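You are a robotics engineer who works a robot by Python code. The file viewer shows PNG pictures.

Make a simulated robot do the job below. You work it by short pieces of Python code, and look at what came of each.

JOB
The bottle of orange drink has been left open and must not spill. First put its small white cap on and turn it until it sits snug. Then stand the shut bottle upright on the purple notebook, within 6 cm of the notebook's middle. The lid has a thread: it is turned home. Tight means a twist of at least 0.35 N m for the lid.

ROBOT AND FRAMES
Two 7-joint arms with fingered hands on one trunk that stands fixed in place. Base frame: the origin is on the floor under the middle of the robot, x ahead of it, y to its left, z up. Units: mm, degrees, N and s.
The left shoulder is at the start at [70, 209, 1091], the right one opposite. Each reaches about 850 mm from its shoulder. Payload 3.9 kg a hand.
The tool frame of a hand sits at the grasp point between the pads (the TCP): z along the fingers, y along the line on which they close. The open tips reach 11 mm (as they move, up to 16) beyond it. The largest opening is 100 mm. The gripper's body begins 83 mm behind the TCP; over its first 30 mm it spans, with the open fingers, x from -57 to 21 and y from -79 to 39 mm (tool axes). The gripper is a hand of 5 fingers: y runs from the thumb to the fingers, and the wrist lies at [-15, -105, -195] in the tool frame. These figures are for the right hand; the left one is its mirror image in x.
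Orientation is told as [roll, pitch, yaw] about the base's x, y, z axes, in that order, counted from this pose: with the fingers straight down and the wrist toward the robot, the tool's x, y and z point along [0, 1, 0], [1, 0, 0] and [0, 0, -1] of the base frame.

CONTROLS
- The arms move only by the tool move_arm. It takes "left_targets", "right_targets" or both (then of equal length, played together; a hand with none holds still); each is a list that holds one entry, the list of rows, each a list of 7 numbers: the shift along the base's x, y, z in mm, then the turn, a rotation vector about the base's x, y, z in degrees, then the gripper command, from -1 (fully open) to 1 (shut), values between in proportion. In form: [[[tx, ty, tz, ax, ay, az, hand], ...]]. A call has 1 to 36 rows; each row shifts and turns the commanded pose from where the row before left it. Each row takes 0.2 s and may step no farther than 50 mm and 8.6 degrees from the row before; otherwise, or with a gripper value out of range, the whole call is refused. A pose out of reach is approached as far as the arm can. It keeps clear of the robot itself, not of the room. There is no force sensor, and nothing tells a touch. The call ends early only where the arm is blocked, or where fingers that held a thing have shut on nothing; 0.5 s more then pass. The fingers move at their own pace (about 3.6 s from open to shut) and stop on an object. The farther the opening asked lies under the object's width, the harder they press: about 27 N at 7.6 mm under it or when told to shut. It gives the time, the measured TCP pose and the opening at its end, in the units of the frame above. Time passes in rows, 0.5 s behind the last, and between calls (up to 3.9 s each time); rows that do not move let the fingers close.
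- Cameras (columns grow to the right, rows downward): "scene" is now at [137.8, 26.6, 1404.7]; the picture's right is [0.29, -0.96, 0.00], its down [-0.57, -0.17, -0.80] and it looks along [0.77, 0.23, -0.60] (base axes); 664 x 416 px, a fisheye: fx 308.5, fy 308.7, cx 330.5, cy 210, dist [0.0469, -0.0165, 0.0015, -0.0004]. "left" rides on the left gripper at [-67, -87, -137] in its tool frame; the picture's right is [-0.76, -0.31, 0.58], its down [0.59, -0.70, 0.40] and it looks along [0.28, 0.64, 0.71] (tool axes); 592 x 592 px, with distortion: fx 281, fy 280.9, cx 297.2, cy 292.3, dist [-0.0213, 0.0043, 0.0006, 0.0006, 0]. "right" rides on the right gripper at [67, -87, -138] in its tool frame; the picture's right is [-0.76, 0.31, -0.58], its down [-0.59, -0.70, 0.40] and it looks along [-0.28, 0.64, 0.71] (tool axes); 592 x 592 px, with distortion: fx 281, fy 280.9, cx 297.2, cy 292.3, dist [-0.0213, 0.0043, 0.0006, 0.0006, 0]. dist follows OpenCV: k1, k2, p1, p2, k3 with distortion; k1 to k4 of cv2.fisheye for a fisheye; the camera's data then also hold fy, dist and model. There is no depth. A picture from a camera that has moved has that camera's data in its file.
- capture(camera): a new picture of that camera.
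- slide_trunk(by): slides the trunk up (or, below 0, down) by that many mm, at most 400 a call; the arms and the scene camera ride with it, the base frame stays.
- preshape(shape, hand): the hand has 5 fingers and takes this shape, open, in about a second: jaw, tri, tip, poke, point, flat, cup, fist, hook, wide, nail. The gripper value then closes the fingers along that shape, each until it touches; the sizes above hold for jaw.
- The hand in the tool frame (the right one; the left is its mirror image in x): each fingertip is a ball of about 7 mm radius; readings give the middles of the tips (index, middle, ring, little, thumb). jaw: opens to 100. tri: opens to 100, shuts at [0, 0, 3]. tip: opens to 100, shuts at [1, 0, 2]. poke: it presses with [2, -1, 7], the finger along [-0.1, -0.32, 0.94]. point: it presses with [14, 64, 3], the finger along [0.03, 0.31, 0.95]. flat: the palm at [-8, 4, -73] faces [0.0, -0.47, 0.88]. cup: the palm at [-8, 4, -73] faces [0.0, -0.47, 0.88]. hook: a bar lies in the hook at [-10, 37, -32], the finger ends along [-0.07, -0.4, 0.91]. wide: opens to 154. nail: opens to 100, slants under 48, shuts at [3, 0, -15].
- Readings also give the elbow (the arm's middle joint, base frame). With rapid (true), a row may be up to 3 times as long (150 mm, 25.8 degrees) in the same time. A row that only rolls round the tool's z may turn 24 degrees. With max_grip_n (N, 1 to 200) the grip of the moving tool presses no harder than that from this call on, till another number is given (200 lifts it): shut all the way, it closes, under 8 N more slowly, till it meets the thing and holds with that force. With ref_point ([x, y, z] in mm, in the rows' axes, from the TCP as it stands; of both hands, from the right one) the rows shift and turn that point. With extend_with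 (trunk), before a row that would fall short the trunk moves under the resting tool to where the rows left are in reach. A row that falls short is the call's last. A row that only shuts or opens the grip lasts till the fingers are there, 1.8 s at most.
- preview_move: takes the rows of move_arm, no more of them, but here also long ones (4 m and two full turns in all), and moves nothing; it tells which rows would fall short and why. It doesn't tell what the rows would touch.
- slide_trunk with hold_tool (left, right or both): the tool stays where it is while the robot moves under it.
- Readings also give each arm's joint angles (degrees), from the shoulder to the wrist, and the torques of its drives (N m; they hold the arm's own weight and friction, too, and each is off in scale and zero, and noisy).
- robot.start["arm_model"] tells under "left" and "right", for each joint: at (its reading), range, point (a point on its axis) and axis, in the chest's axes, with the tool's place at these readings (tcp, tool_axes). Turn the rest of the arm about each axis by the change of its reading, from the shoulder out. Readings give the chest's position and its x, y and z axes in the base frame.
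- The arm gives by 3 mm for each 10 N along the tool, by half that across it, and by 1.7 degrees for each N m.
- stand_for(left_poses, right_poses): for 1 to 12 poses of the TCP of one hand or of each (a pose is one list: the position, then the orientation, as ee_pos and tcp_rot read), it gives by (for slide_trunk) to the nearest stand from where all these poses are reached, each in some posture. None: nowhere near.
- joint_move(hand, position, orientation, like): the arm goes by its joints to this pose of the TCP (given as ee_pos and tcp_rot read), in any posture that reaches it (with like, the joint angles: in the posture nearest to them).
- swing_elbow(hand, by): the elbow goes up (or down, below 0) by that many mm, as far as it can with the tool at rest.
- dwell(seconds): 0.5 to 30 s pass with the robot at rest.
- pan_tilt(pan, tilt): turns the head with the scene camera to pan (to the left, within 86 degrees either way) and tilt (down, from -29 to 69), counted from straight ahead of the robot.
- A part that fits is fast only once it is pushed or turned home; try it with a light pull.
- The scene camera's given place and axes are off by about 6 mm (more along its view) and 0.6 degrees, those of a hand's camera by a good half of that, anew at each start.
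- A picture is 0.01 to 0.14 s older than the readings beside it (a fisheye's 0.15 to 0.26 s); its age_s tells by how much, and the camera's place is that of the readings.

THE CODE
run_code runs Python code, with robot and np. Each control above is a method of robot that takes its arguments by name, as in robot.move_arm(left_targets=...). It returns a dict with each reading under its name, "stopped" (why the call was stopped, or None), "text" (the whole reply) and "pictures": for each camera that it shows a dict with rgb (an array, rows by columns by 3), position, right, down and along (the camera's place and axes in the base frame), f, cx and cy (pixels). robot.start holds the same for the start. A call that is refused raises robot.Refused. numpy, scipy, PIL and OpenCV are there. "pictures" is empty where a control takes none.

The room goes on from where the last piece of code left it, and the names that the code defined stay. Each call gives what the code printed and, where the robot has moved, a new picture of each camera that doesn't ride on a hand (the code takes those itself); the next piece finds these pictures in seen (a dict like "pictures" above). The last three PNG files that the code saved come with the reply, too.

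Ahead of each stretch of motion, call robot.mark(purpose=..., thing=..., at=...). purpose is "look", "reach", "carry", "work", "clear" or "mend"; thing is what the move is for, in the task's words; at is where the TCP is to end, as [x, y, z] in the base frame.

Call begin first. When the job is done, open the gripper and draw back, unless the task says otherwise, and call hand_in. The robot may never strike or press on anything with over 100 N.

Request:
begin()

```text
The code runs in /workdir/runs/start0.
time_s: 0.0
left_ee_pos: [461.3, 330.6, 896.9]
left_tcp_rot: [-0.1, 0.1, 9.0]
left_opening: 99.8
left_shape: jaw
left_fingertips: [[-5.3, 55.0, -0.5], [11.1, 56.8, 3.3], [28.2, 57.7, 0.0], [43.0, 54.2, -21.8], [-0.7, -58.6, 3.3]]
left_joint angles: [167.8, 10.3, -21.1, 132.6, -52.3, 6.4, 34.9]
left_joint torques: [10.63, -5.83, 0.36, -4.33, 0.09, 0.27, 0.12]
left_elbow: [157.5, 269.7, 1359.5]
right_ee_pos: [575.0, -165.8, 980.8]
right_tcp_rot: [0.0, 0.0, 8.9]
right_opening: 100.0
right_shape: jaw
right_fingertips: [[5.8, 55.2, -0.7], [-11.3, 56.7, 3.4], [-27.7, 56.4, -0.3], [-43.4, 53.3, -21.6], [-0.1, -57.6, 2.8]]
right_joint angles: [161.0, 10.8, 8.2, 109.1, -20.6, -20.2, 18.4]
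right_joint torques: [12.03, -1.86, 1.84, -7.35, 0.0, 0.6, 0.01]
right_elbow: [189.8, -260.2, 1350.5]
trunk travel left (down, up): [-732.0, 108.0]
chest position: [-0.7, 0.3, 1090.6]
chest axes: [[1.0, 0.0, 0.0], [0.0, 1.0, 0.0], [0.0, 0.0, 1.0]]
head pan, tilt: [16.8, 36.7]
at 0 s; pictures: scene
```

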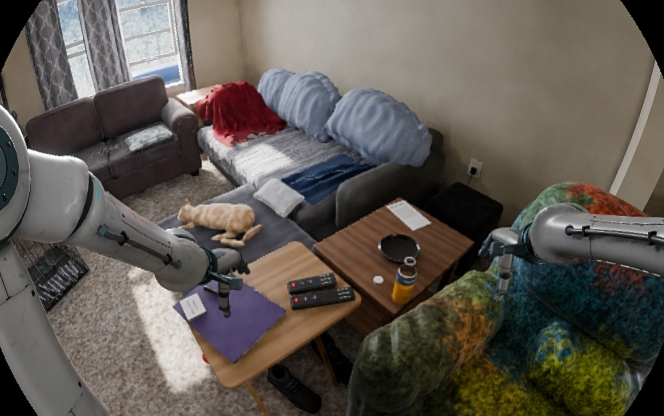

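```python
import numpy as np, cv2, json
from PIL import Image
s=robot.start
print(s.keys())
print(s['arm_model'])
p=s['pictures']['scene']
print({k:v for k,v in p.items() if k!='rgb'})
def crop(p,box,sc,name):
    im=Image.fromarray(np.asarray(p['rgb']).astype(np.uint8)).crop(box)
    im=im.resize((int(im.width*sc),int(im.height*sc)),Image.BICUBIC); im.save(name)
crop(p,(160,180,500,400),4,'a.png')
L=robot.capture(camera='left'); R=robot.capture(camera='right')
print(L.keys())
pl=L['pictures']['left']; pr=R['pictures']['right']
print({k:v for k,v in pl.items() if k!='rgb'});print({k:v for k,v in pr.items() if k!='rgb'})
crop(pl,(0,0,592,592),1.5,'l.png');crop(pr,(0,0,592,592),1.5,'r.png')
```

```text
dict_keys(['stopped', 'text', 'time_s', 'left_ee_pos', 'left_tcp_rot', 'left_opening', 'left_shape', 'left_fingertips', 'left_joint angles', 'left_joint torques', 'left_elbow', 'right_ee_pos', 'right_tcp_rot', 'right_opening', 'right_shape', 'right_fingertips', 'right_joint angles', 'right_joint torques', 'right_elbow', 'trunk travel left (down, up)', 'chest position', 'chest axes', 'head pan, tilt', 'pictures', 'arm_model'])
{'left': {'at': [167.82, 10.28, -21.07, 132.62, -52.26, 6.41, 34.86], 'range': [[-66.0, 170.0], [-23.0, 147.0], [-147.0, 147.0], [2.0, 144.0], [-164.0, 164.0], [-164.0, 164.0], [-172.0, 172.0]], 'point': [[70.0, 139.5, 0.0], [70.0, 208.7, 0.0], [87.9, 224.2, 83.1], [156.5, 270.6, 269.4], [235.2, 296.7, 194.4], [354.5, 328.6, 1.5], [387.1, 333.7, -42.5]], 'axis': [[0.0, -1.0, 0.0], [-0.9775, 0.0, 0.211], [-0.2076, -0.1784, -0.9618], [-0.3865, 0.9182, -0.0869], [-0.5207, -0.1395, 0.8423], [-0.5768, -0.8103, 0.103], [-0.5938, -0.0929, 0.7993]], 'slides': [False, False, False, False, False, False, False], 'tcp': [460.6, 330.0, -193.6], 'tool_axes': [[-0.156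, 0.9878, -0.001], [0.9878, 0.156, -0.001], [-0.0008, -0.0012, -1.0]]}, 'right': {'at': [160.98, 10.78, 8.23, 109.11, -20.63, -20.24, 18.36], 'range': [[-66.0, 170.0], [-23.0, 147.0], [-147.0, 147.0], [2.0, 144.0], [-164.0, 164.0], [-164.0, 164.0], [-172.0, 172.0]], 'point': [[70.0, -139.5, 0.0], [70.0, -208.7, 0.0], [97.7, -224.9, 80.3], [190.3, -258.5, 258.8], [293.3, -241.5, 218.9], [473.7, -197.0, 84.9], [506.4, -191.8, 41.0]], 'axis': [[0.0, -1.0, 0.0], [0.9454, 0.0, -0.3259], [0.3201, -0.1871, 0.9287], [-0.0749, 0.9722, 0.2217], [0.7876, 0.1941, -0.5849], [0.6412, -0.7307, -0.2342], [0.5951, 0.0936, -0.7982]], 'slides': [False, False, False, False, False, False, False], 'tcp': [575.4, -165.9, -110.0], 'tool_axes': [[-0.1565, 0.9877, -0.0009], [0.9877, 0.1565, 0.0008], [0.0009, -0.0007, -1.0]]}}
{'position': array([ 137.8,   26.6, 1404.7]), 'right': array([ 0.2895, -0.9572,  0.    ]), 'down': array([-0.5725, -0.1731, -0.8014]), 'along': array([ 0.7671,  0.232 , -0.5981]), 'f': 308.5, 'cx': 330.5, 'cy': 210.0, 'fy': 308.7, 'dist': array([ 0.0469, -0.0165,  0.0015, -0.0004]), 'model': 'fisheye', 'age_s': 0.183}
dict_keys(['stopped', 'text', 'taken', 'pictures'])
{'position': array([ 385.3,  251.8, 1034.9]), 'right': array([-0.1851, -0.7968, -0.575 ]), 'down': array([-0.7863,  0.4711, -0.3996]), 'along': array([ 0.5894,  0.3782, -0.7138]), 'f': 281.0, 'cx': 297.2, 'cy': 292.3, 'fy': 280.9, 'dist': array([-0.0213,  0.0043,  0.0006,  0.0006,  0.    ]), 'model': 'radial', 'age_s': 0.042}
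{'position': array([ 479.1, -113.4, 1118.1]), 'right': array([ 0.4203, -0.6994,  0.5781]), 'down': array([-0.6023, -0.6916, -0.3988]), 'along': array([ 0.6787, -0.1805, -0.7119]), 'f': 281.0, 'cx': 297.2, 'cy': 292.3, 'fy': 280.9, 'dist': array([-0.0213,  0.0043,  0.0006,  0.0006,  0.    ]), 'model': 'radial', 'age_s': 0.042}
at 0 s; pictures: a.png, l.png, r.png
```

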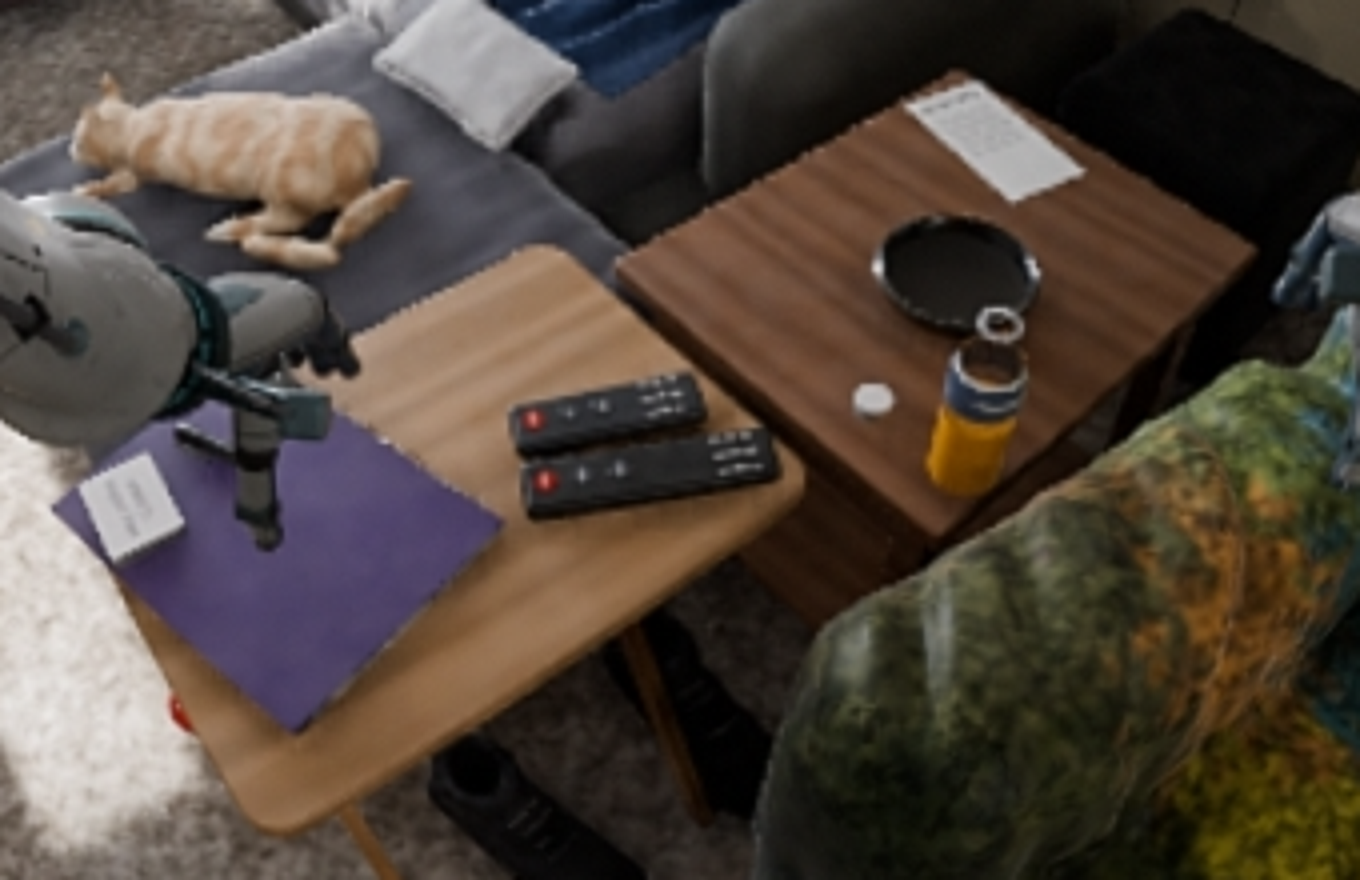

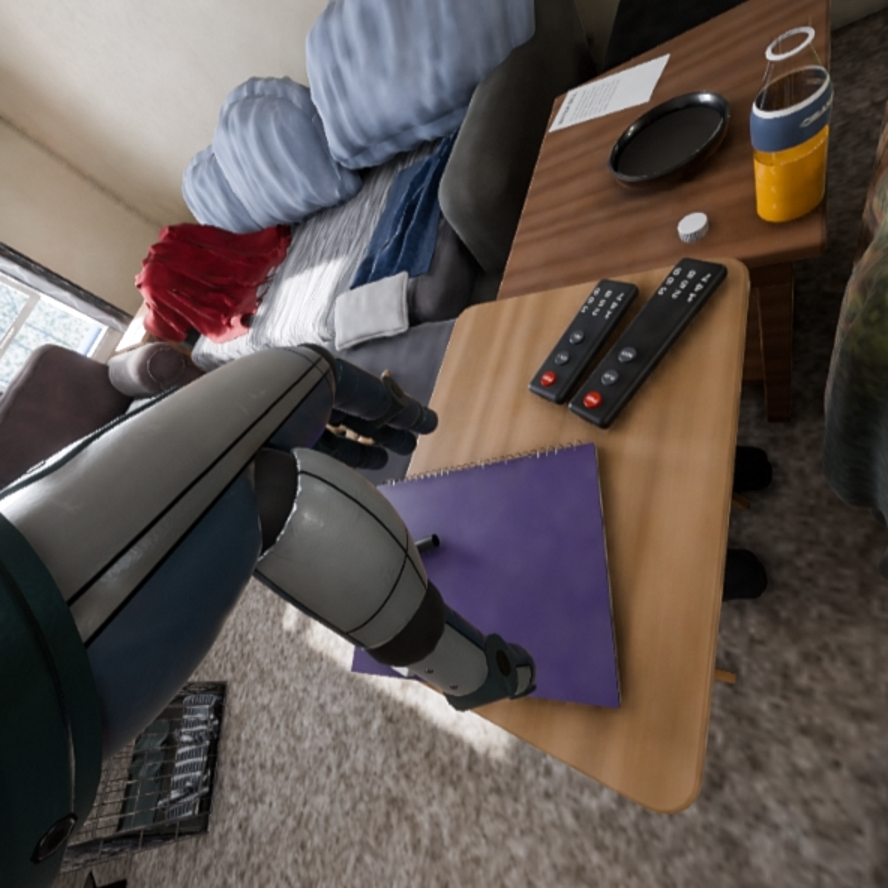

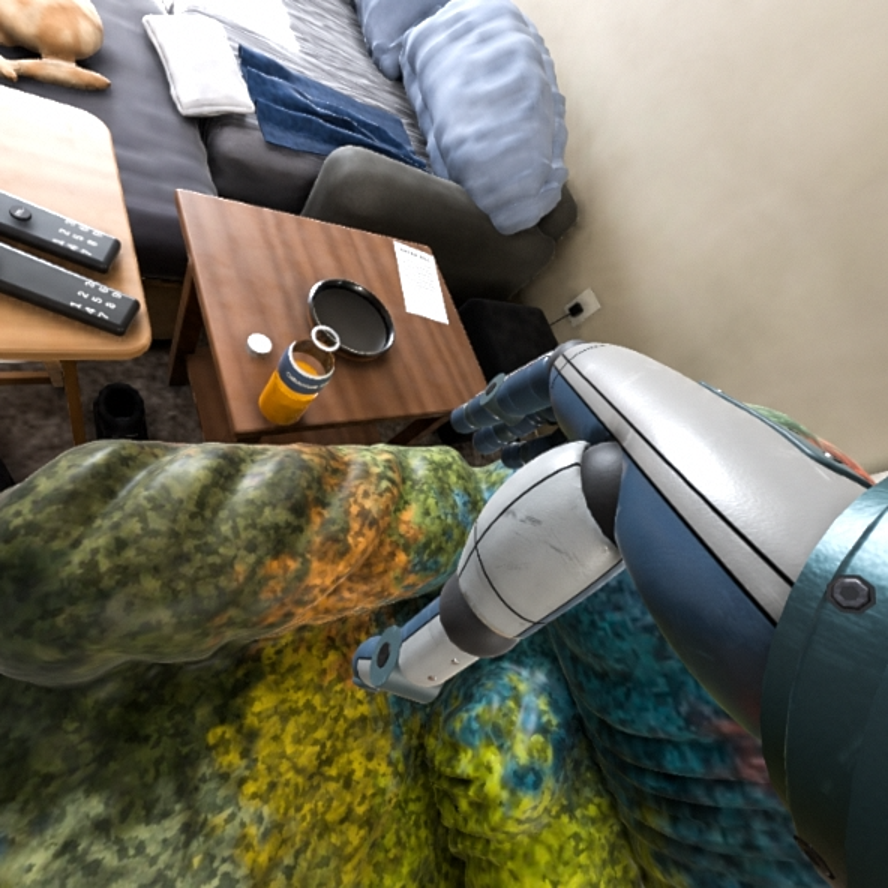

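```python
ps=p
def K(p): return np.array([[p['f'],0,p['cx']],[0,p.get('fy',p['f']),p['cy']],[0,0,1.]])
def ray(p,u,v):
    pt=np.array([[[u,v]]],float)
    if p['model']=='fisheye': n=cv2.fisheye.undistortPoints(pt,K(p),np.array(p['dist'],float))[0,0]
    else: n=cv2.undistortPoints(pt,K(p),np.array(p['dist'],float))[0,0]
    d=n[0]*np.array(p['right'])+n[1]*np.array(p['down'])+np.array(p['along'])
    return np.array(p['position'],float),d/np.linalg.norm(d)
def proj(p,X):
    X=np.atleast_2d(np.array(X,float))-p['position']
    c=np.stack([X@p['right'],X@p['down'],X@p['along']],1)
    if p['model']=='fisheye': uv=cv2.fisheye.projectPoints(c[None],np.zeros(3),np.zeros(3),K(p),np.array(p['dist'],float))[0]
    else: uv=cv2.projectPoints(c,np.zeros(3),np.zeros(3),K(p),np.array(p['dist'],float))[0]
    return uv.reshape(-1,2)
def tri(*obs):
    A=np.zeros((3,3));b=np.zeros(3);rs=[]
    for p,u,v in obs:
        o,d=ray(p,u,v);M=np.eye(3)-np.outer(d,d);A+=M;b+=M@o;rs.append((o,M))
    X=np.linalg.solve(A,b)
    return X.round(1),[round(float(np.linalg.norm(M@(X-o))),1) for o,M in rs]
def onz(p,u,v,z):
    o,d=ray(p,u,v);return (o+d*(z-o[2])/d[2]).round(1)
from PIL import ImageDraw
def zoom(p,box,sc,name=None,pts=None,step=10):
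    im=Image.fromarray(np.asarray(p['rgb']).astype(np.uint8)).crop(box)
    im=im.resize((int(im.width*sc),int(im.height*sc)),Image.BICUBIC)
    d=ImageDraw.Draw(im)
    for u in range((box[0]//step+1)*step,box[2],step):
        x=(u+.5-box[0])*sc; d.line([x,0,x,8],fill=(0,255,0)); d.text((x-8,9),str(u),fill=(0,255,0))
    for v in range((box[1]//step+1)*step,box[3],step):
        y=(v+.5-box[1])*sc; d.line([0,y,8,y],fill=(0,255,0)); d.text((10,y-5),str(v),fill=(0,255,0))
    if pts is not None:
        for u,v in pts:
            x=(u+.5-box[0])*sc;y=(v+.5-box[1])*sc; d.ellipse([x-1.2,y-1.2,x+1.2,y+1.2],fill=(255,0,255))
    if name: im.save(name)
    return im
zoom(ps,(360,240,440,315),12,'a.png')
zoom(pl,(435,5,575,175),6,'l.png')
zoom(pr,(150,200,245,295),10,'r.png')
```

```text
at 0 s; pictures: a.png, l.png, r.png
```

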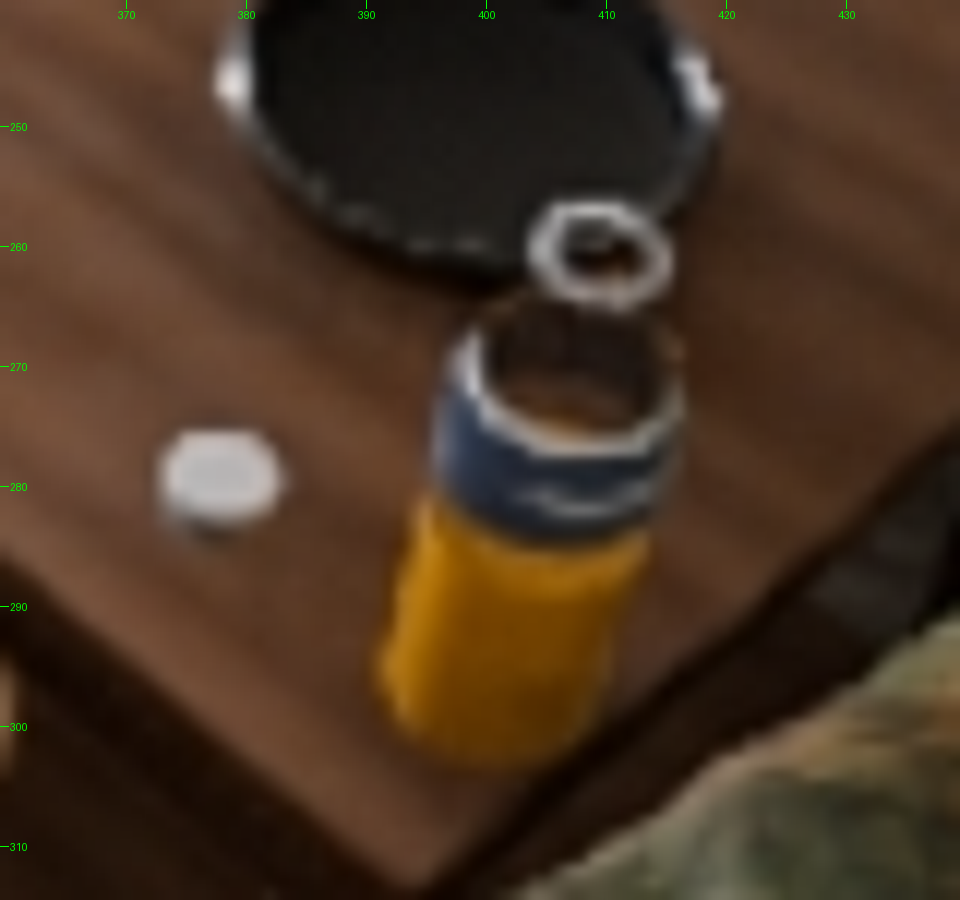

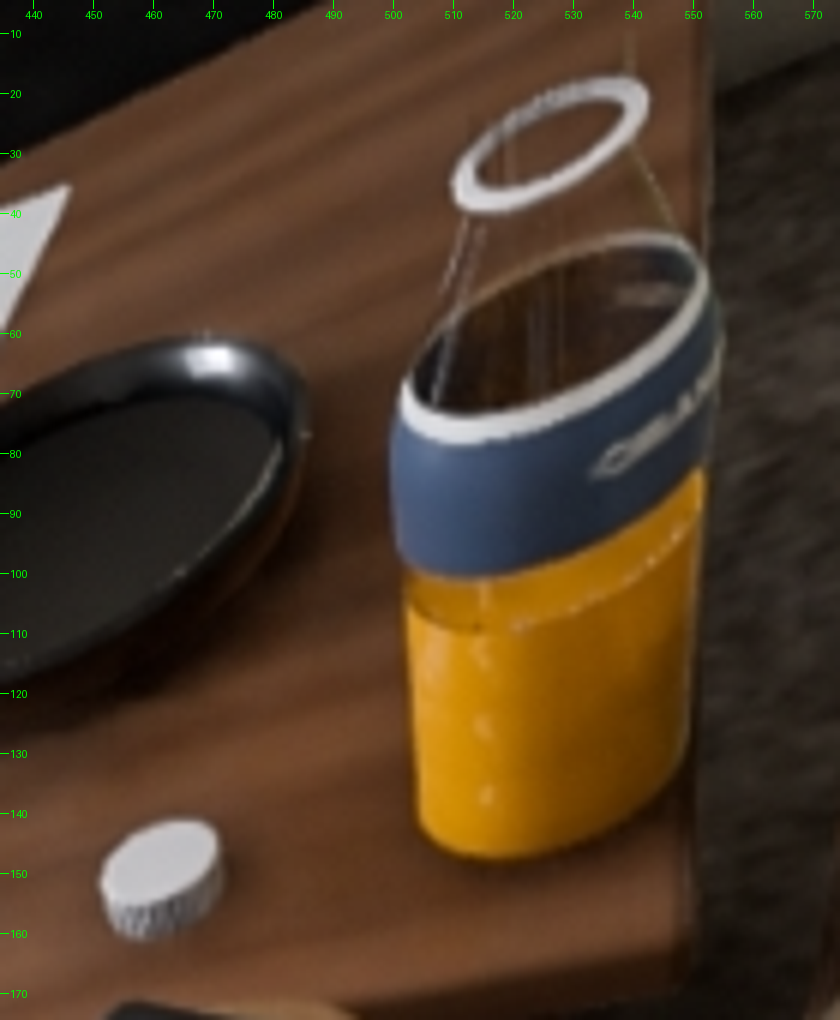

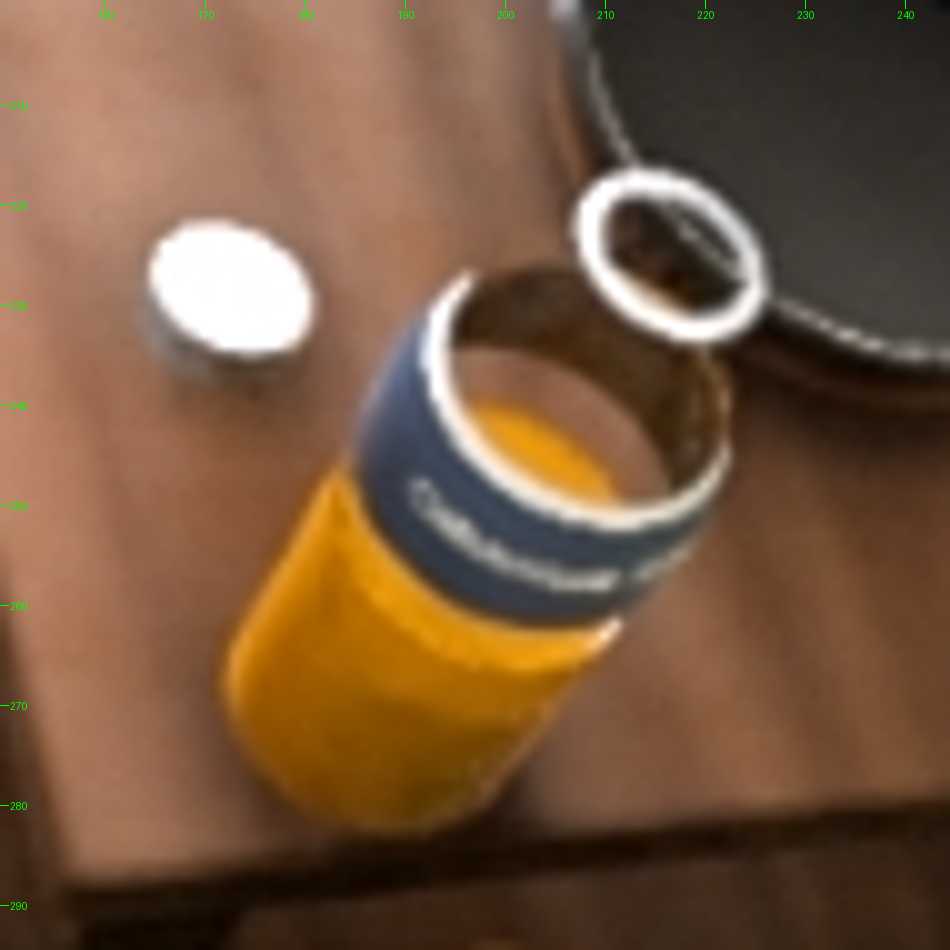

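```python
print('cap top',tri((ps,377.8,279),(pl,461,148),(pr,172.5,228.2)))
print('ring',tri((ps,409.4,260.6),(pl,526,28.4),(pr,216.5,225)))
print('table corner',tri((ps,394,313.5),(pl,549.5,160),(pr,156.5,287.5)))
zoom(pl,(200,150,520,570),2.8,'l.png',step=20)
zoom(ps,(160,230,380,400),5,'a.png')
zoom(pr,(0,30,400,470),2.4,'r.png',step=20)
```

```text
cap top (array([869.2,  69.2, 571.8]), [4.4, 2.6, 2.2])
ring (array([822.2, -19.8, 736. ]), [3.0, 2.4, 2.0])
table corner (array([746.7,  -9. , 557.5]), [3.3, 2.1, 1.4])
at 0 s; pictures: l.png, a.png, r.png
```

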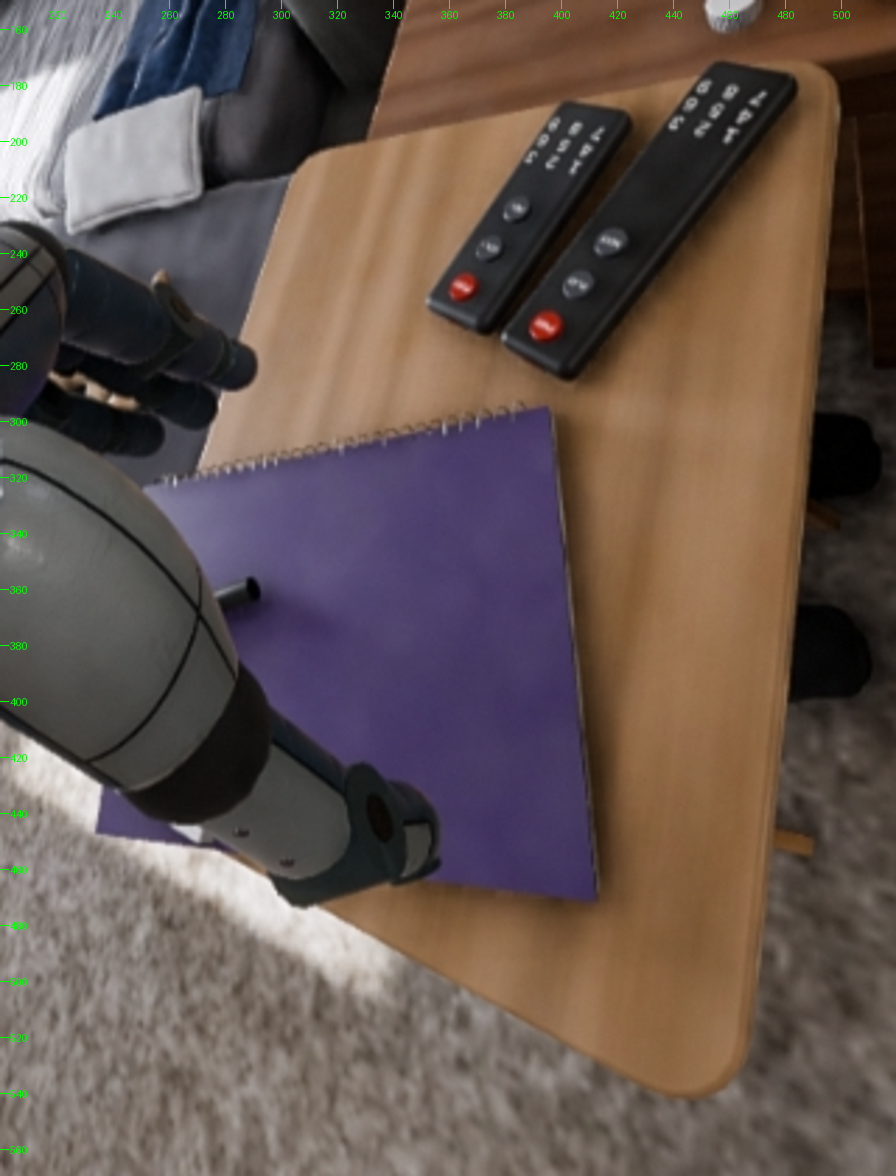

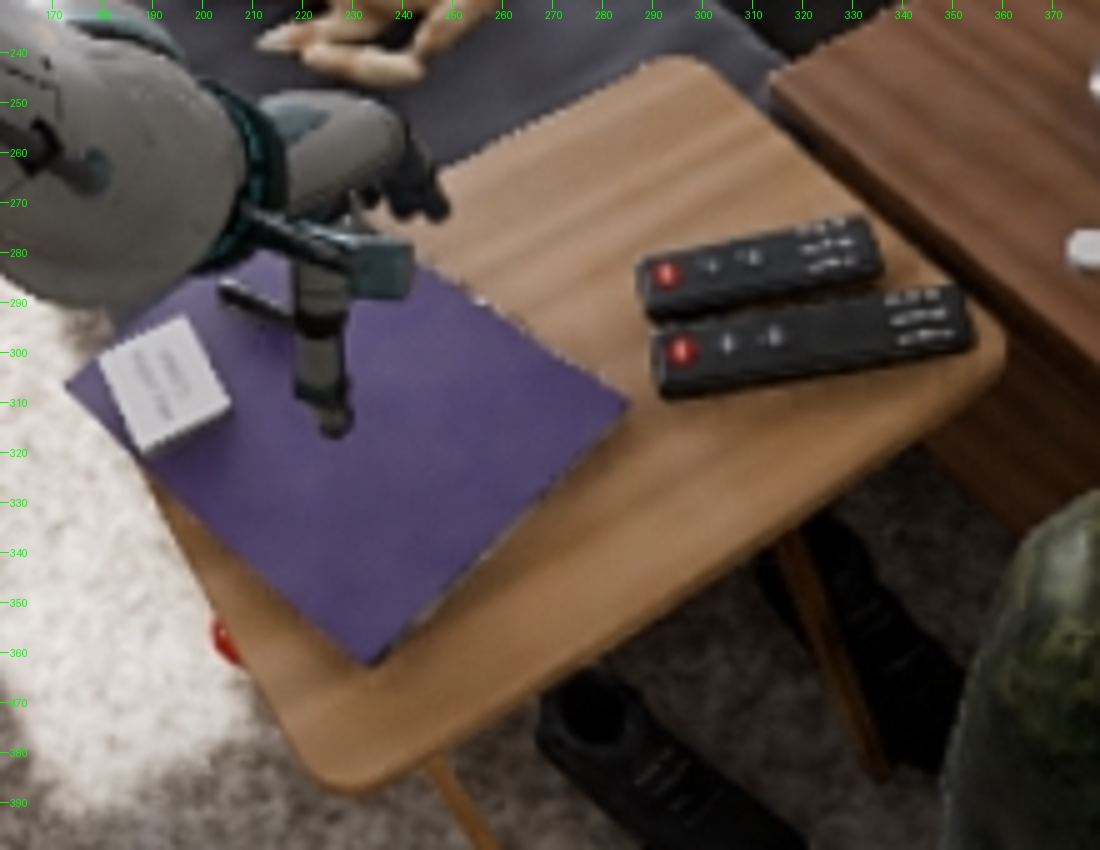

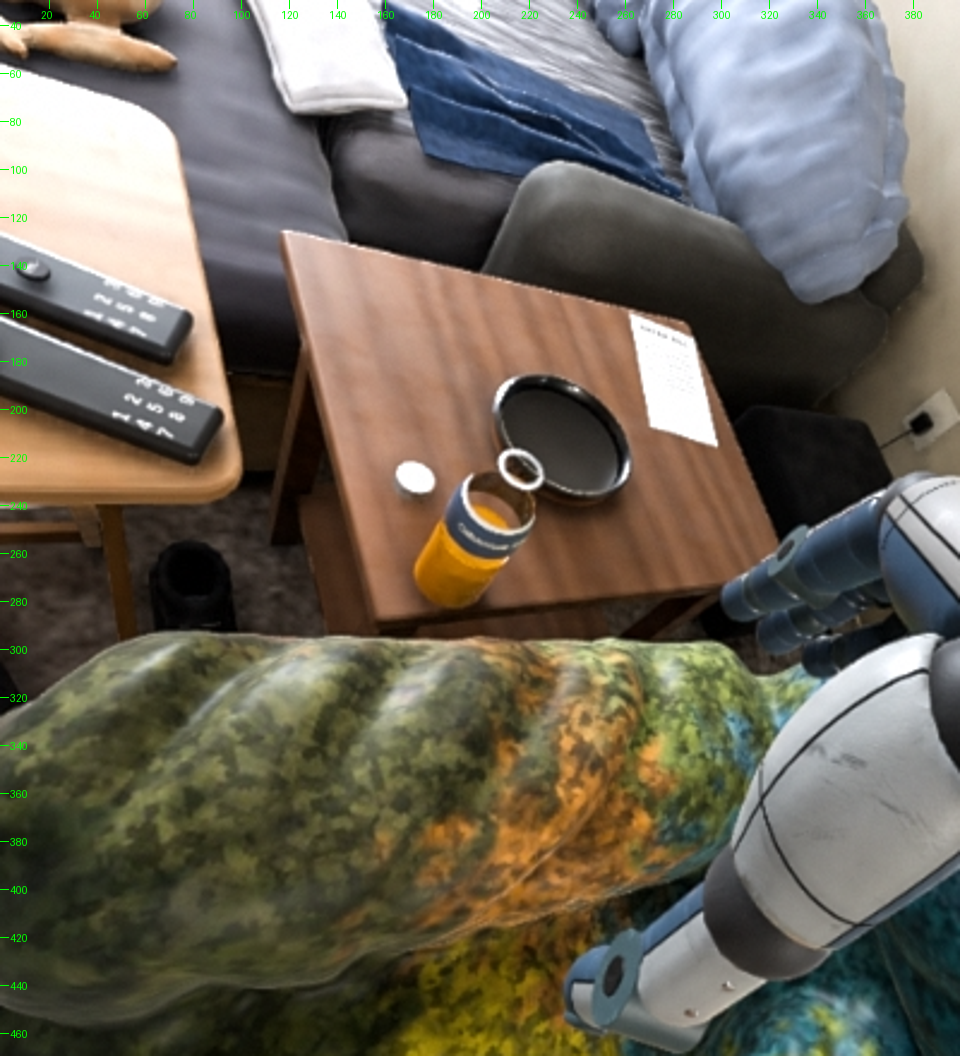

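```python
print('nb A',tri((ps,285.3,310.3),(pl,396,295)))
print('nb B',tri((ps,233.3,362.5),(pl,412,471)))
print('nb C',tri((ps,172.3,306.5),(pl,234,447)))
print('red1',tri((ps,292.7,284),(pl,365,252)))
print('red2',tri((ps,295.7,299.5),(pl,394.5,266)))
print('rem2 corner',tri((ps,351.5,287),(pl,455,172),(pr,91,200)))
print('tablecorner far-left',tri((ps,313.5,246),(pr,117,125.5)))
print('pan',tri((ps,398.5,247),(pl,447,90),(pr,234,211)))
for uv in [(394,313.5),(313.5,246),(399,197),(473,241)]: print('brown',onz(ps,*uv,557))
for uv in [(226,388),(360,302),(361,297),(297,240),(248,263),(185,318)]: print('light',onz(ps,*uv,720))
```

```text
nb A (array([578.6, 290.7, 686.3]), [2.1, 2.1])
nb B (array([387.2, 360.3, 667.8]), [1.5, 1.5])
nb C (array([478.5, 640.5, 654.9]), [1.3, 1.3])
red1 (array([662.8, 301.5, 699.1]), [0.2, 0.2])
red2 (array([616.4, 274. , 694.8]), [1.2, 1.2])
rem2 corner (array([726.5, 137.2, 674.1]), [3.3, 1.6, 1.7])
tablecorner far-left (array([1003.1,  361. ,  534.4]), [3.6, 3.6])
pan (array([1020.8,   17. ,  598.5]), [4.9, 2.2, 3.0])
brown [743.6  -7.2 557. ]
brown [975.7 350.9 557. ]
brown [1425.9   62.2  557. ]
brown [1189.3 -295.1  557. ]
light [302.9 323.8 720. ]
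light [640.8  95.3 720. ]
light [658.3  96.6 720. ]
light [825.6 350.1 720. ]
light [680.2 457.  720. ]
light [432.6 528.5 720. ]
at 0 s; pictures: none, as the robot has not moved
```

```python
from scipy.spatial.transform import Rotation as Rot
from scipy.optimize import least_squares
AM=s['arm_model']
R0=np.array([[0,1,0],[1,0,0],[0,0,-1.]]).T
def rpy2R(r): return Rot.from_euler('xyz',r,degrees=True).as_matrix()@R0
def R2rpy(R): return Rot.from_matrix(R@R0.T).as_euler('xyz',degrees=True)
def fk(h,q,cz=1090.6):
    m=AM[h];R=np.eye(3);t=np.zeros(3);P=[]
    for i in range(7):
        a=np.array(m['axis'][i]);a=a/np.linalg.norm(a);pt=np.array(m['point'][i])
        P.append(R@pt+t)
        Ri=Rot.from_rotvec(a*np.radians(q[i]-m['at'][i])).as_matrix()
        t=R@(pt-Ri@pt)+t;R=R@Ri
    c=np.array([0,0,cz])
    return R@np.array(m['tcp'])+t+c,R@np.array(m['tool_axes']).T,np.array(P)+c
for e in [2,5,10,15,20,30,45]:
    q=list(AM['left']['at']);q[3]=e
    X,R_,P=fk('left',q);print(e,np.linalg.norm(P[5]-P[1]),np.linalg.norm(X-P[5]),R_.T@(P[5]-X))
for h in ['left','right']:
  for nm,pose in [('cap',[869,69,566]),('top',[822,-20,750])]:
    for rpy in [[0,0,0],[0,-15,0],[0,-30,-10],[0,-40,-10],[0,-60,15]]:
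        r=robot.stand_for(**{h+'_poses':[pose+rpy]})
        print(h,nm,rpy,r['text'])
```

```text
2 625.8855666392033 222.08822571221555 [  14.97358 -105.21908 -195.01344]
5 626.9434830057044 222.08822571221552 [  14.97358 -105.21908 -195.01344]
10 627.7573431115989 222.08822571221557 [  14.97358 -105.21908 -195.01344]
15 627.3833684905513 222.08822571221555 [  14.97358 -105.21908 -195.01344]
20 625.8222838111282 222.0882257122156 [  14.97358 -105.21908 -195.01344]
30 619.1531815782236 222.08822571221546 [  14.97358 -105.21908 -195.01344]
45 600.3962632132426 222.0882257122156 [  14.97358 -105.21908 -195.01344]
left cap [0, 0, 0] by: None
left cap [0, -15, 0] by: None
left cap [0, -30, -10] by: None
left cap [0, -40, -10] by: None
left cap [0, -60, 15] by: None
left top [0, 0, 0] by: None
left top [0, -15, 0] by: None
left top [0, -30, -10] by: None
left top [0, -40, -10] by: -200.0
left top [0, -60, 15] by: None
right cap [0, 0, 0] by: None
right cap [0, -15, 0] by: None
right cap [0, -30, -10] by: None
right cap [0, -40, -10] by: None
right cap [0, -60, 15] by: None
right top [0, 0, 0] by: None
right top [0, -15, 0] by: None
right top [0, -30, -10] by: None
right top [0, -40, -10] by: -200.0
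right top [0, -60, 15] by: -300.0
at 0 s; pictures: scene
```

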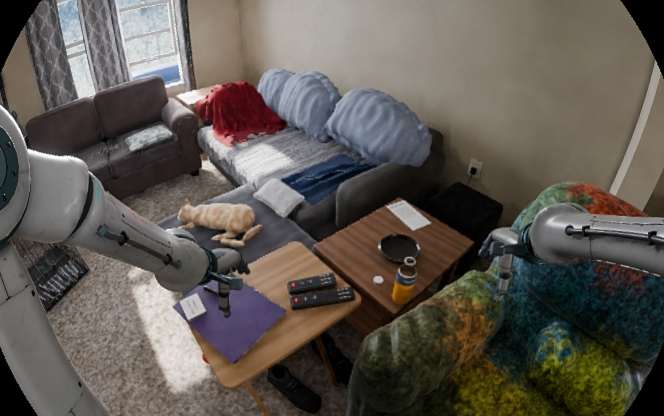

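```python
def cap_avg(cam,n=6):
    ims=[]
    for i in range(n):
        p=robot.capture(camera=cam)['pictures'][cam]; ims.append(np.asarray(p['rgb']).astype(float))
    p=dict(p);p['rgb']=np.mean(ims,0).round().astype(np.uint8);return p
ps=cap_avg('scene');pl=cap_avg('left');pr=cap_avg('right')
print(ps['position'],ps['along'],pl['position'],pl['along'],pr['position'],pr['along'])
def ortho(p,z,xr,yr,res=1.0):
    xs=np.arange(xr[1],xr[0],-res);ys=np.arange(yr[1],yr[0],-res)
    G=np.stack([*np.meshgrid(xs,ys,indexing='ij'),np.full((len(xs),len(ys)),z)],-1).reshape(-1,3).astype(float)
    X=G-p['position'];c=np.stack([X@p['right'],X@p['down'],X@p['along']],1)
    x=c[:,0]/c[:,2];y=c[:,1]/c[:,2];r2=x*x+y*y;d=p['dist']
    if p['model']=='fisheye':
        r=np.sqrt(r2)+1e-9;th=np.arctan(r);td=th*(1+d[0]*th**2+d[1]*th**4+d[2]*th**6+d[3]*th**8);xd=x*td/r;yd=y*td/r
    else:
        k=1+d[0]*r2+d[1]*r2**2;xd=x*k+2*d[2]*x*y+d[3]*(r2+2*x*x);yd=y*k+d[2]*(r2+2*y*y)+2*d[3]*x*y
    u=(xd*p['f']+p['cx']);v=(yd*p['fy']+p['cy']);u[c[:,2]<=0]=-10
    im=cv2.remap(np.asarray(p['rgb']),u.reshape(len(xs),-1).astype('f4'),v.reshape(len(xs),-1).astype('f4'),cv2.INTER_CUBIC)
    im=Image.fromarray(im);dr=ImageDraw.Draw(im);st=100 if res>=0.7 else (20 if res>0.15 else 10)
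    for x in range(int(xr[0])//st*st+st,int(xr[1]),st):
        dr.text((0,(xr[1]-x)/res-5),str(x),fill=(0,255,0))
        for y in range(int(yr[0])//st*st+st,int(yr[1]),st):
            a,b=(yr[1]-y)/res,(xr[1]-x)/res;dr.line([a-3,b,a+3,b],fill=(0,255,0));dr.line([a,b-3,a,b+3],fill=(0,255,0));dr.text((a-8,0),str(y),fill=(0,255,0))
    return im
def hcat(ims,name):
    W=sum(i.width for i in ims);o=Image.new('RGB',(W,max(i.height for i in ims)));x=0
    for i in ims:o.paste(i,(x,0));x+=i.width
    o.save(name)
hcat([ortho(q,660,(250,950),(-50,700),1.2) for q in (ps,pl,pr)],'a.png')
hcat([ortho(q,557,(650,1500),(-350,400),1.2) for q in (ps,pl,pr)],'b.png')
```

```text
[ 137.8   26.6 1404.7] [ 0.7671  0.232  -0.5981] [ 385.3  251.8 1034.9] [ 0.5894  0.3782 -0.7138] [ 479.1 -113.4 1118.1] [ 0.6787 -0.1805 -0.7119]
at 0 s; pictures: a.png, b.png
```

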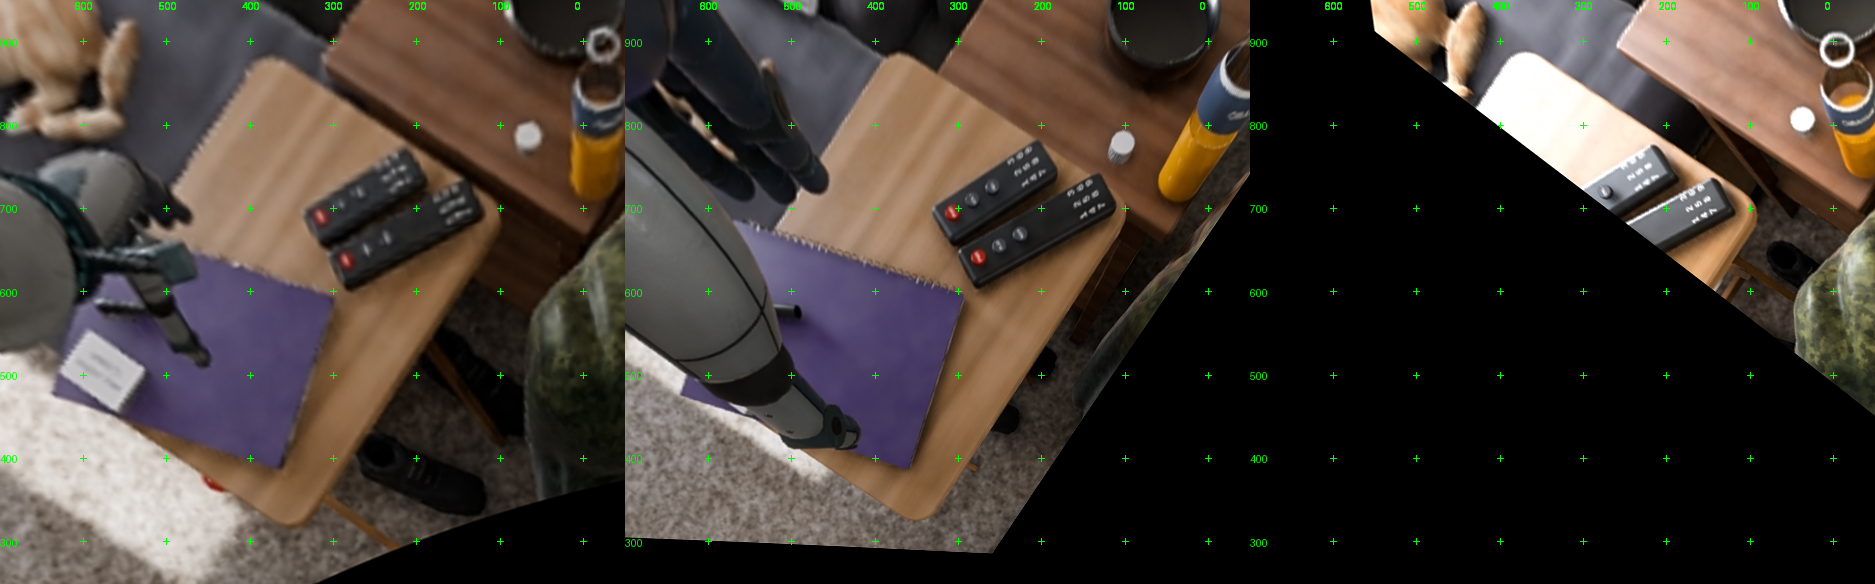

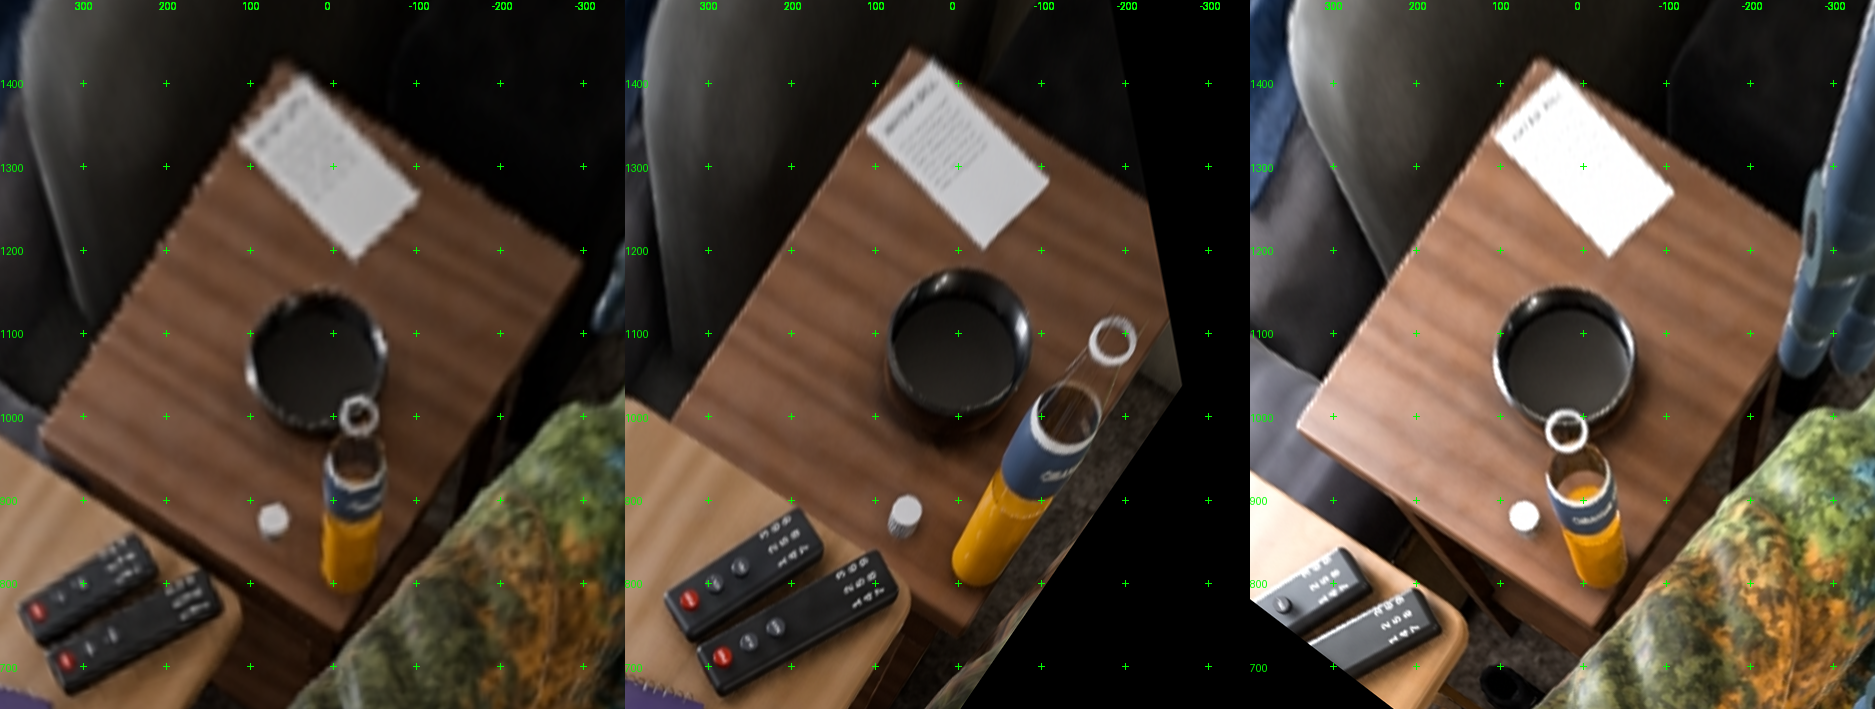

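```python
r=robot.preview_move(left_targets=[[[250,-60,0,0,0,0,-1]]+[[5,0,0,0,0,0,-1]]*24])
print(r['text']); print(r.keys())
for x in range(750,815,10):
    X=np.array([x,270,897.]);W=X+rpy2R([0,0,9])@np.array([15,-105,-195])
    print(x,np.linalg.norm(W-[70,209,1091]).round(),robot.stand_for(left_poses=[[x,270,897,0,0,9]])['text'])
# plane sweep for armchair
def gray(im): return cv2.cvtColor(np.asarray(im),cv2.COLOR_RGB2GRAY).astype('f4')
def ortho_raw(p,z,xr,yr,res):
    xs=np.arange(xr[1],xr[0],-res);ys=np.arange(yr[1],yr[0],-res)
    G=np.stack([*np.meshgrid(xs,ys,indexing='ij'),np.full((len(xs),len(ys)),z)],-1).reshape(-1,3).astype(float)
    uv=fproj(p,G)
    return cv2.remap(np.asarray(p['rgb']),uv[:,0].reshape(len(xs),-1).astype('f4'),uv[:,1].reshape(len(xs),-1).astype('f4'),cv2.INTER_LINEAR)
def fproj(p,G):
    X=np.atleast_2d(G)-p['position'];c=np.stack([X@p['right'],X@p['down'],X@p['along']],1)
    x=c[:,0]/c[:,2];y=c[:,1]/c[:,2];r2=x*x+y*y;d=p['dist']
    if p['model']=='fisheye':
        r=np.sqrt(r2)+1e-9;th=np.arctan(r);td=th*(1+d[0]*th**2+d[1]*th**4+d[2]*th**6+d[3]*th**8);xd=x*td/r;yd=y*td/r
    else:
        k=1+d[0]*r2+d[1]*r2**2;xd=x*k+2*d[2]*x*y+d[3]*(r2+2*x*x);yd=y*k+d[2]*(r2+2*y*y)+2*d[3]*x*y
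    u=(xd*p['f']+p['cx']);v=(yd*p['fy']+p['cy']);u[c[:,2]<=0]=-1000
    return np.stack([u,v],1)
xr=(400,900);yr=(-400,120);zs=np.arange(480,760,4);sc=[]
for z in zs:
    a=np.log(ortho_raw(ps,z,xr,yr,2).astype('f4')+10);b=cv2.GaussianBlur(np.log(ortho_raw(pr,z,xr,yr,2).astype('f4')+10),(0,0),0.9)
    a-=cv2.GaussianBlur(a,(0,0),5);b-=cv2.GaussianBlur(b,(0,0),5)
    g=lambda m:cv2.GaussianBlur(m.sum(-1),(0,0),6)
    sc.append(g(a*b)/np.sqrt(g(a*a)*g(b*b)+1e-9))
sc=np.array(sc);Z=zs[sc.argmax(0)];C=sc.max(0)
print('     '+' '.join('%4d'%y for y in range(100,-320,-20)))
for x in range(860,420,-20):
    print(x,' ',' '.join(('%4d'%Z[(900-x)//2,(120-y)//2] if C[(900-x)//2,(120-y)//2]>.6 else '   .') for y in range(100,-320,-20)))
```

```text
left hand would fall short: row 20, 21, 22, 23, 24, 25 (row 20: the arm is stretched; short by 4.0 mm and 0.0 degrees; no clear posture reaches the last pose from here; it does with the tool turned by [5.0, -30.0, 0.0] degrees about the base axes; with extend_with the robot looks for a place from which the rows are in reach)
left fingertips at the last pose, as now bent (base frame): [[886.0, 273.0, 897.0], [885.0, 290.0, 893.0], [883.0, 307.0, 897.0], [877.0, 321.0, 918.0], [773.0, 261.0, 894.0]]
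dict_keys(['stopped', 'text', 'left hand would fall short', 'left fingertips at the last pose, as now bent (base frame)', 'pictures'])
750 577.0 by: 0.0
760 587.0 by: 0.0
770 597.0 by: None
780 607.0 by: None
790 617.0 by: None
800 627.0 by: None
810 637.0 by: None
      100   80   60   40   20    0  -20  -40  -60  -80 -100 -120 -140 -160 -180 -200 -220 -240 -260 -280 -300
860    528  524  564  568    .  720  724    .  532  572  564  540  556  584  604  632  640  640  652  656  656
840    532  528  524    .    .  724  724  492  560  576  576  572  580  608  632  656  656  652  656  656  660
820    532  528  528  528  684  684  724  520  480  600  568  596  608  624  648  688  652  644  656  660  660
800      .  532  528  528  528  520  532  532  508  568  596  612  628  640  656  656  652  648  652  656  648
780      .    .  532  532  532  532  532  520  540  588  612  636  640  644  656  660  656  652  652  656  648
760      .    .    .    .  536  536  532  532  576  604  632  640  640  648  660  660  660  656  648  652  648
740      .    .  632  480  480  548  548  560  600  624  644  648  648  652  660  664  660  656  648  648  640
720    648    .  632  492  504  572  576  596  616  640  652  656  652  652  660  664  664  652  648  644  632
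700    644    .  632  540  536  596  604  624  636  648  652  660  656  652  660  664  664  656  632  624    .
680    648    .  564  560  568  620  628  644  648  652  660  664  660  656  656  660  664  628  616    .    .
660      .    .  572  572  588  644  652  656  656  660  664  664  664  656  656  656    .    .    .    .  500
640      .    .    .  628  736    .  692  664  664  664  664  664  664  652  652  652    .    .    .    .  496
620      .    .  636  640  636    .  724  668  668  664  664  664  664  656  652    .    .    .  500  500  500
600      .  604  608  648  648  656  656  668  668  664  660  664  660    .    .    .    .  496  496  500  508
580      .    .  612  648  652  660  660  668  668  660  660  660  656    .    .    .    .  492  496  500  508
560      .    .    .    .  656  656  660  668  668  660  656  656  648    .    .    .    .  488  496  504  508
540      .    .    .    .    .  656  656  668  668  660    .    .    .    .    .    .    .  488  496  504  508
520      .    .    .    .    .    .  656  664  664    .    .    .    .  496    .    .  496  496  500  504  508
500      .    .    .  568    .    .    .    .    .    .    .    .    .  496  496  496  500  500  500  504    .
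480      .    .    .    .    .    .    .    .    .    .    .    .    .    .    .    .  504    .    .    .    .
460      .    .    .    .    .    .    .    .    .    .    .    .    .    .    .    .    .    .    .    .    .
440      .    .    .    .    .    .    .    .    .    .    .    .    .    .    .    .    .    .    .    .    .
at 0 s; pictures: scene
```

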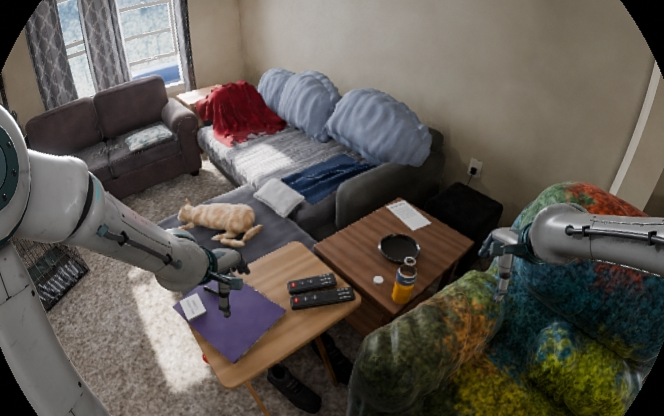

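```python
def axis_pts(h,q,cz=1090.6):
    X,R_,P=fk(h,q,cz);W=P[5];d=(P[4]-W);d/=np.linalg.norm(d);e=P[6]-W;e/=np.linalg.norm(e)
    return np.array([W+d*k for k in range(0,340,20)]+[W+e*k for k in range(20,160,20)]+[X])
A=axis_pts('left',s['left_joint angles']);B=axis_pts('right',s['right_joint angles'])
def bright(p,g=0.7):
    q=dict(p);q['rgb']=(255*(np.asarray(p['rgb'])/255.)**g).astype(np.uint8);return q
zoom(bright(ps),(0,120,270,330),5,'a.png',pts=list(proj(ps,A))+list(proj(ps,pl['position'])))
zoom(bright(ps),(465,180,664,310),7,'b.png',pts=list(proj(ps,B))+list(proj(ps,pr['position'])))
print(np.linalg.norm(A-ps['position'],axis=1).round());print(np.linalg.norm(B-ps['position'],axis=1).round())
X,R_,P=fk('left',s['left_joint angles']);print(R_.T@(P[6]-P[5]))
```

```text
[486. 469. 452. 435. 419. 403. 387. 372. 357. 343. 330. 317. 305. 293.
 283. 274. 266. 503. 520. 537. 555. 572. 590. 608. 674.]
[464. 449. 434. 420. 406. 393. 380. 368. 357. 346. 337. 328. 320. 314.
 308. 304. 301. 480. 496. 512. 529. 546. 563. 580. 639.]
[-3.77049925e-03  3.30418799e+01  4.39678000e+01]
at 0 s; pictures: a.png, b.png
```

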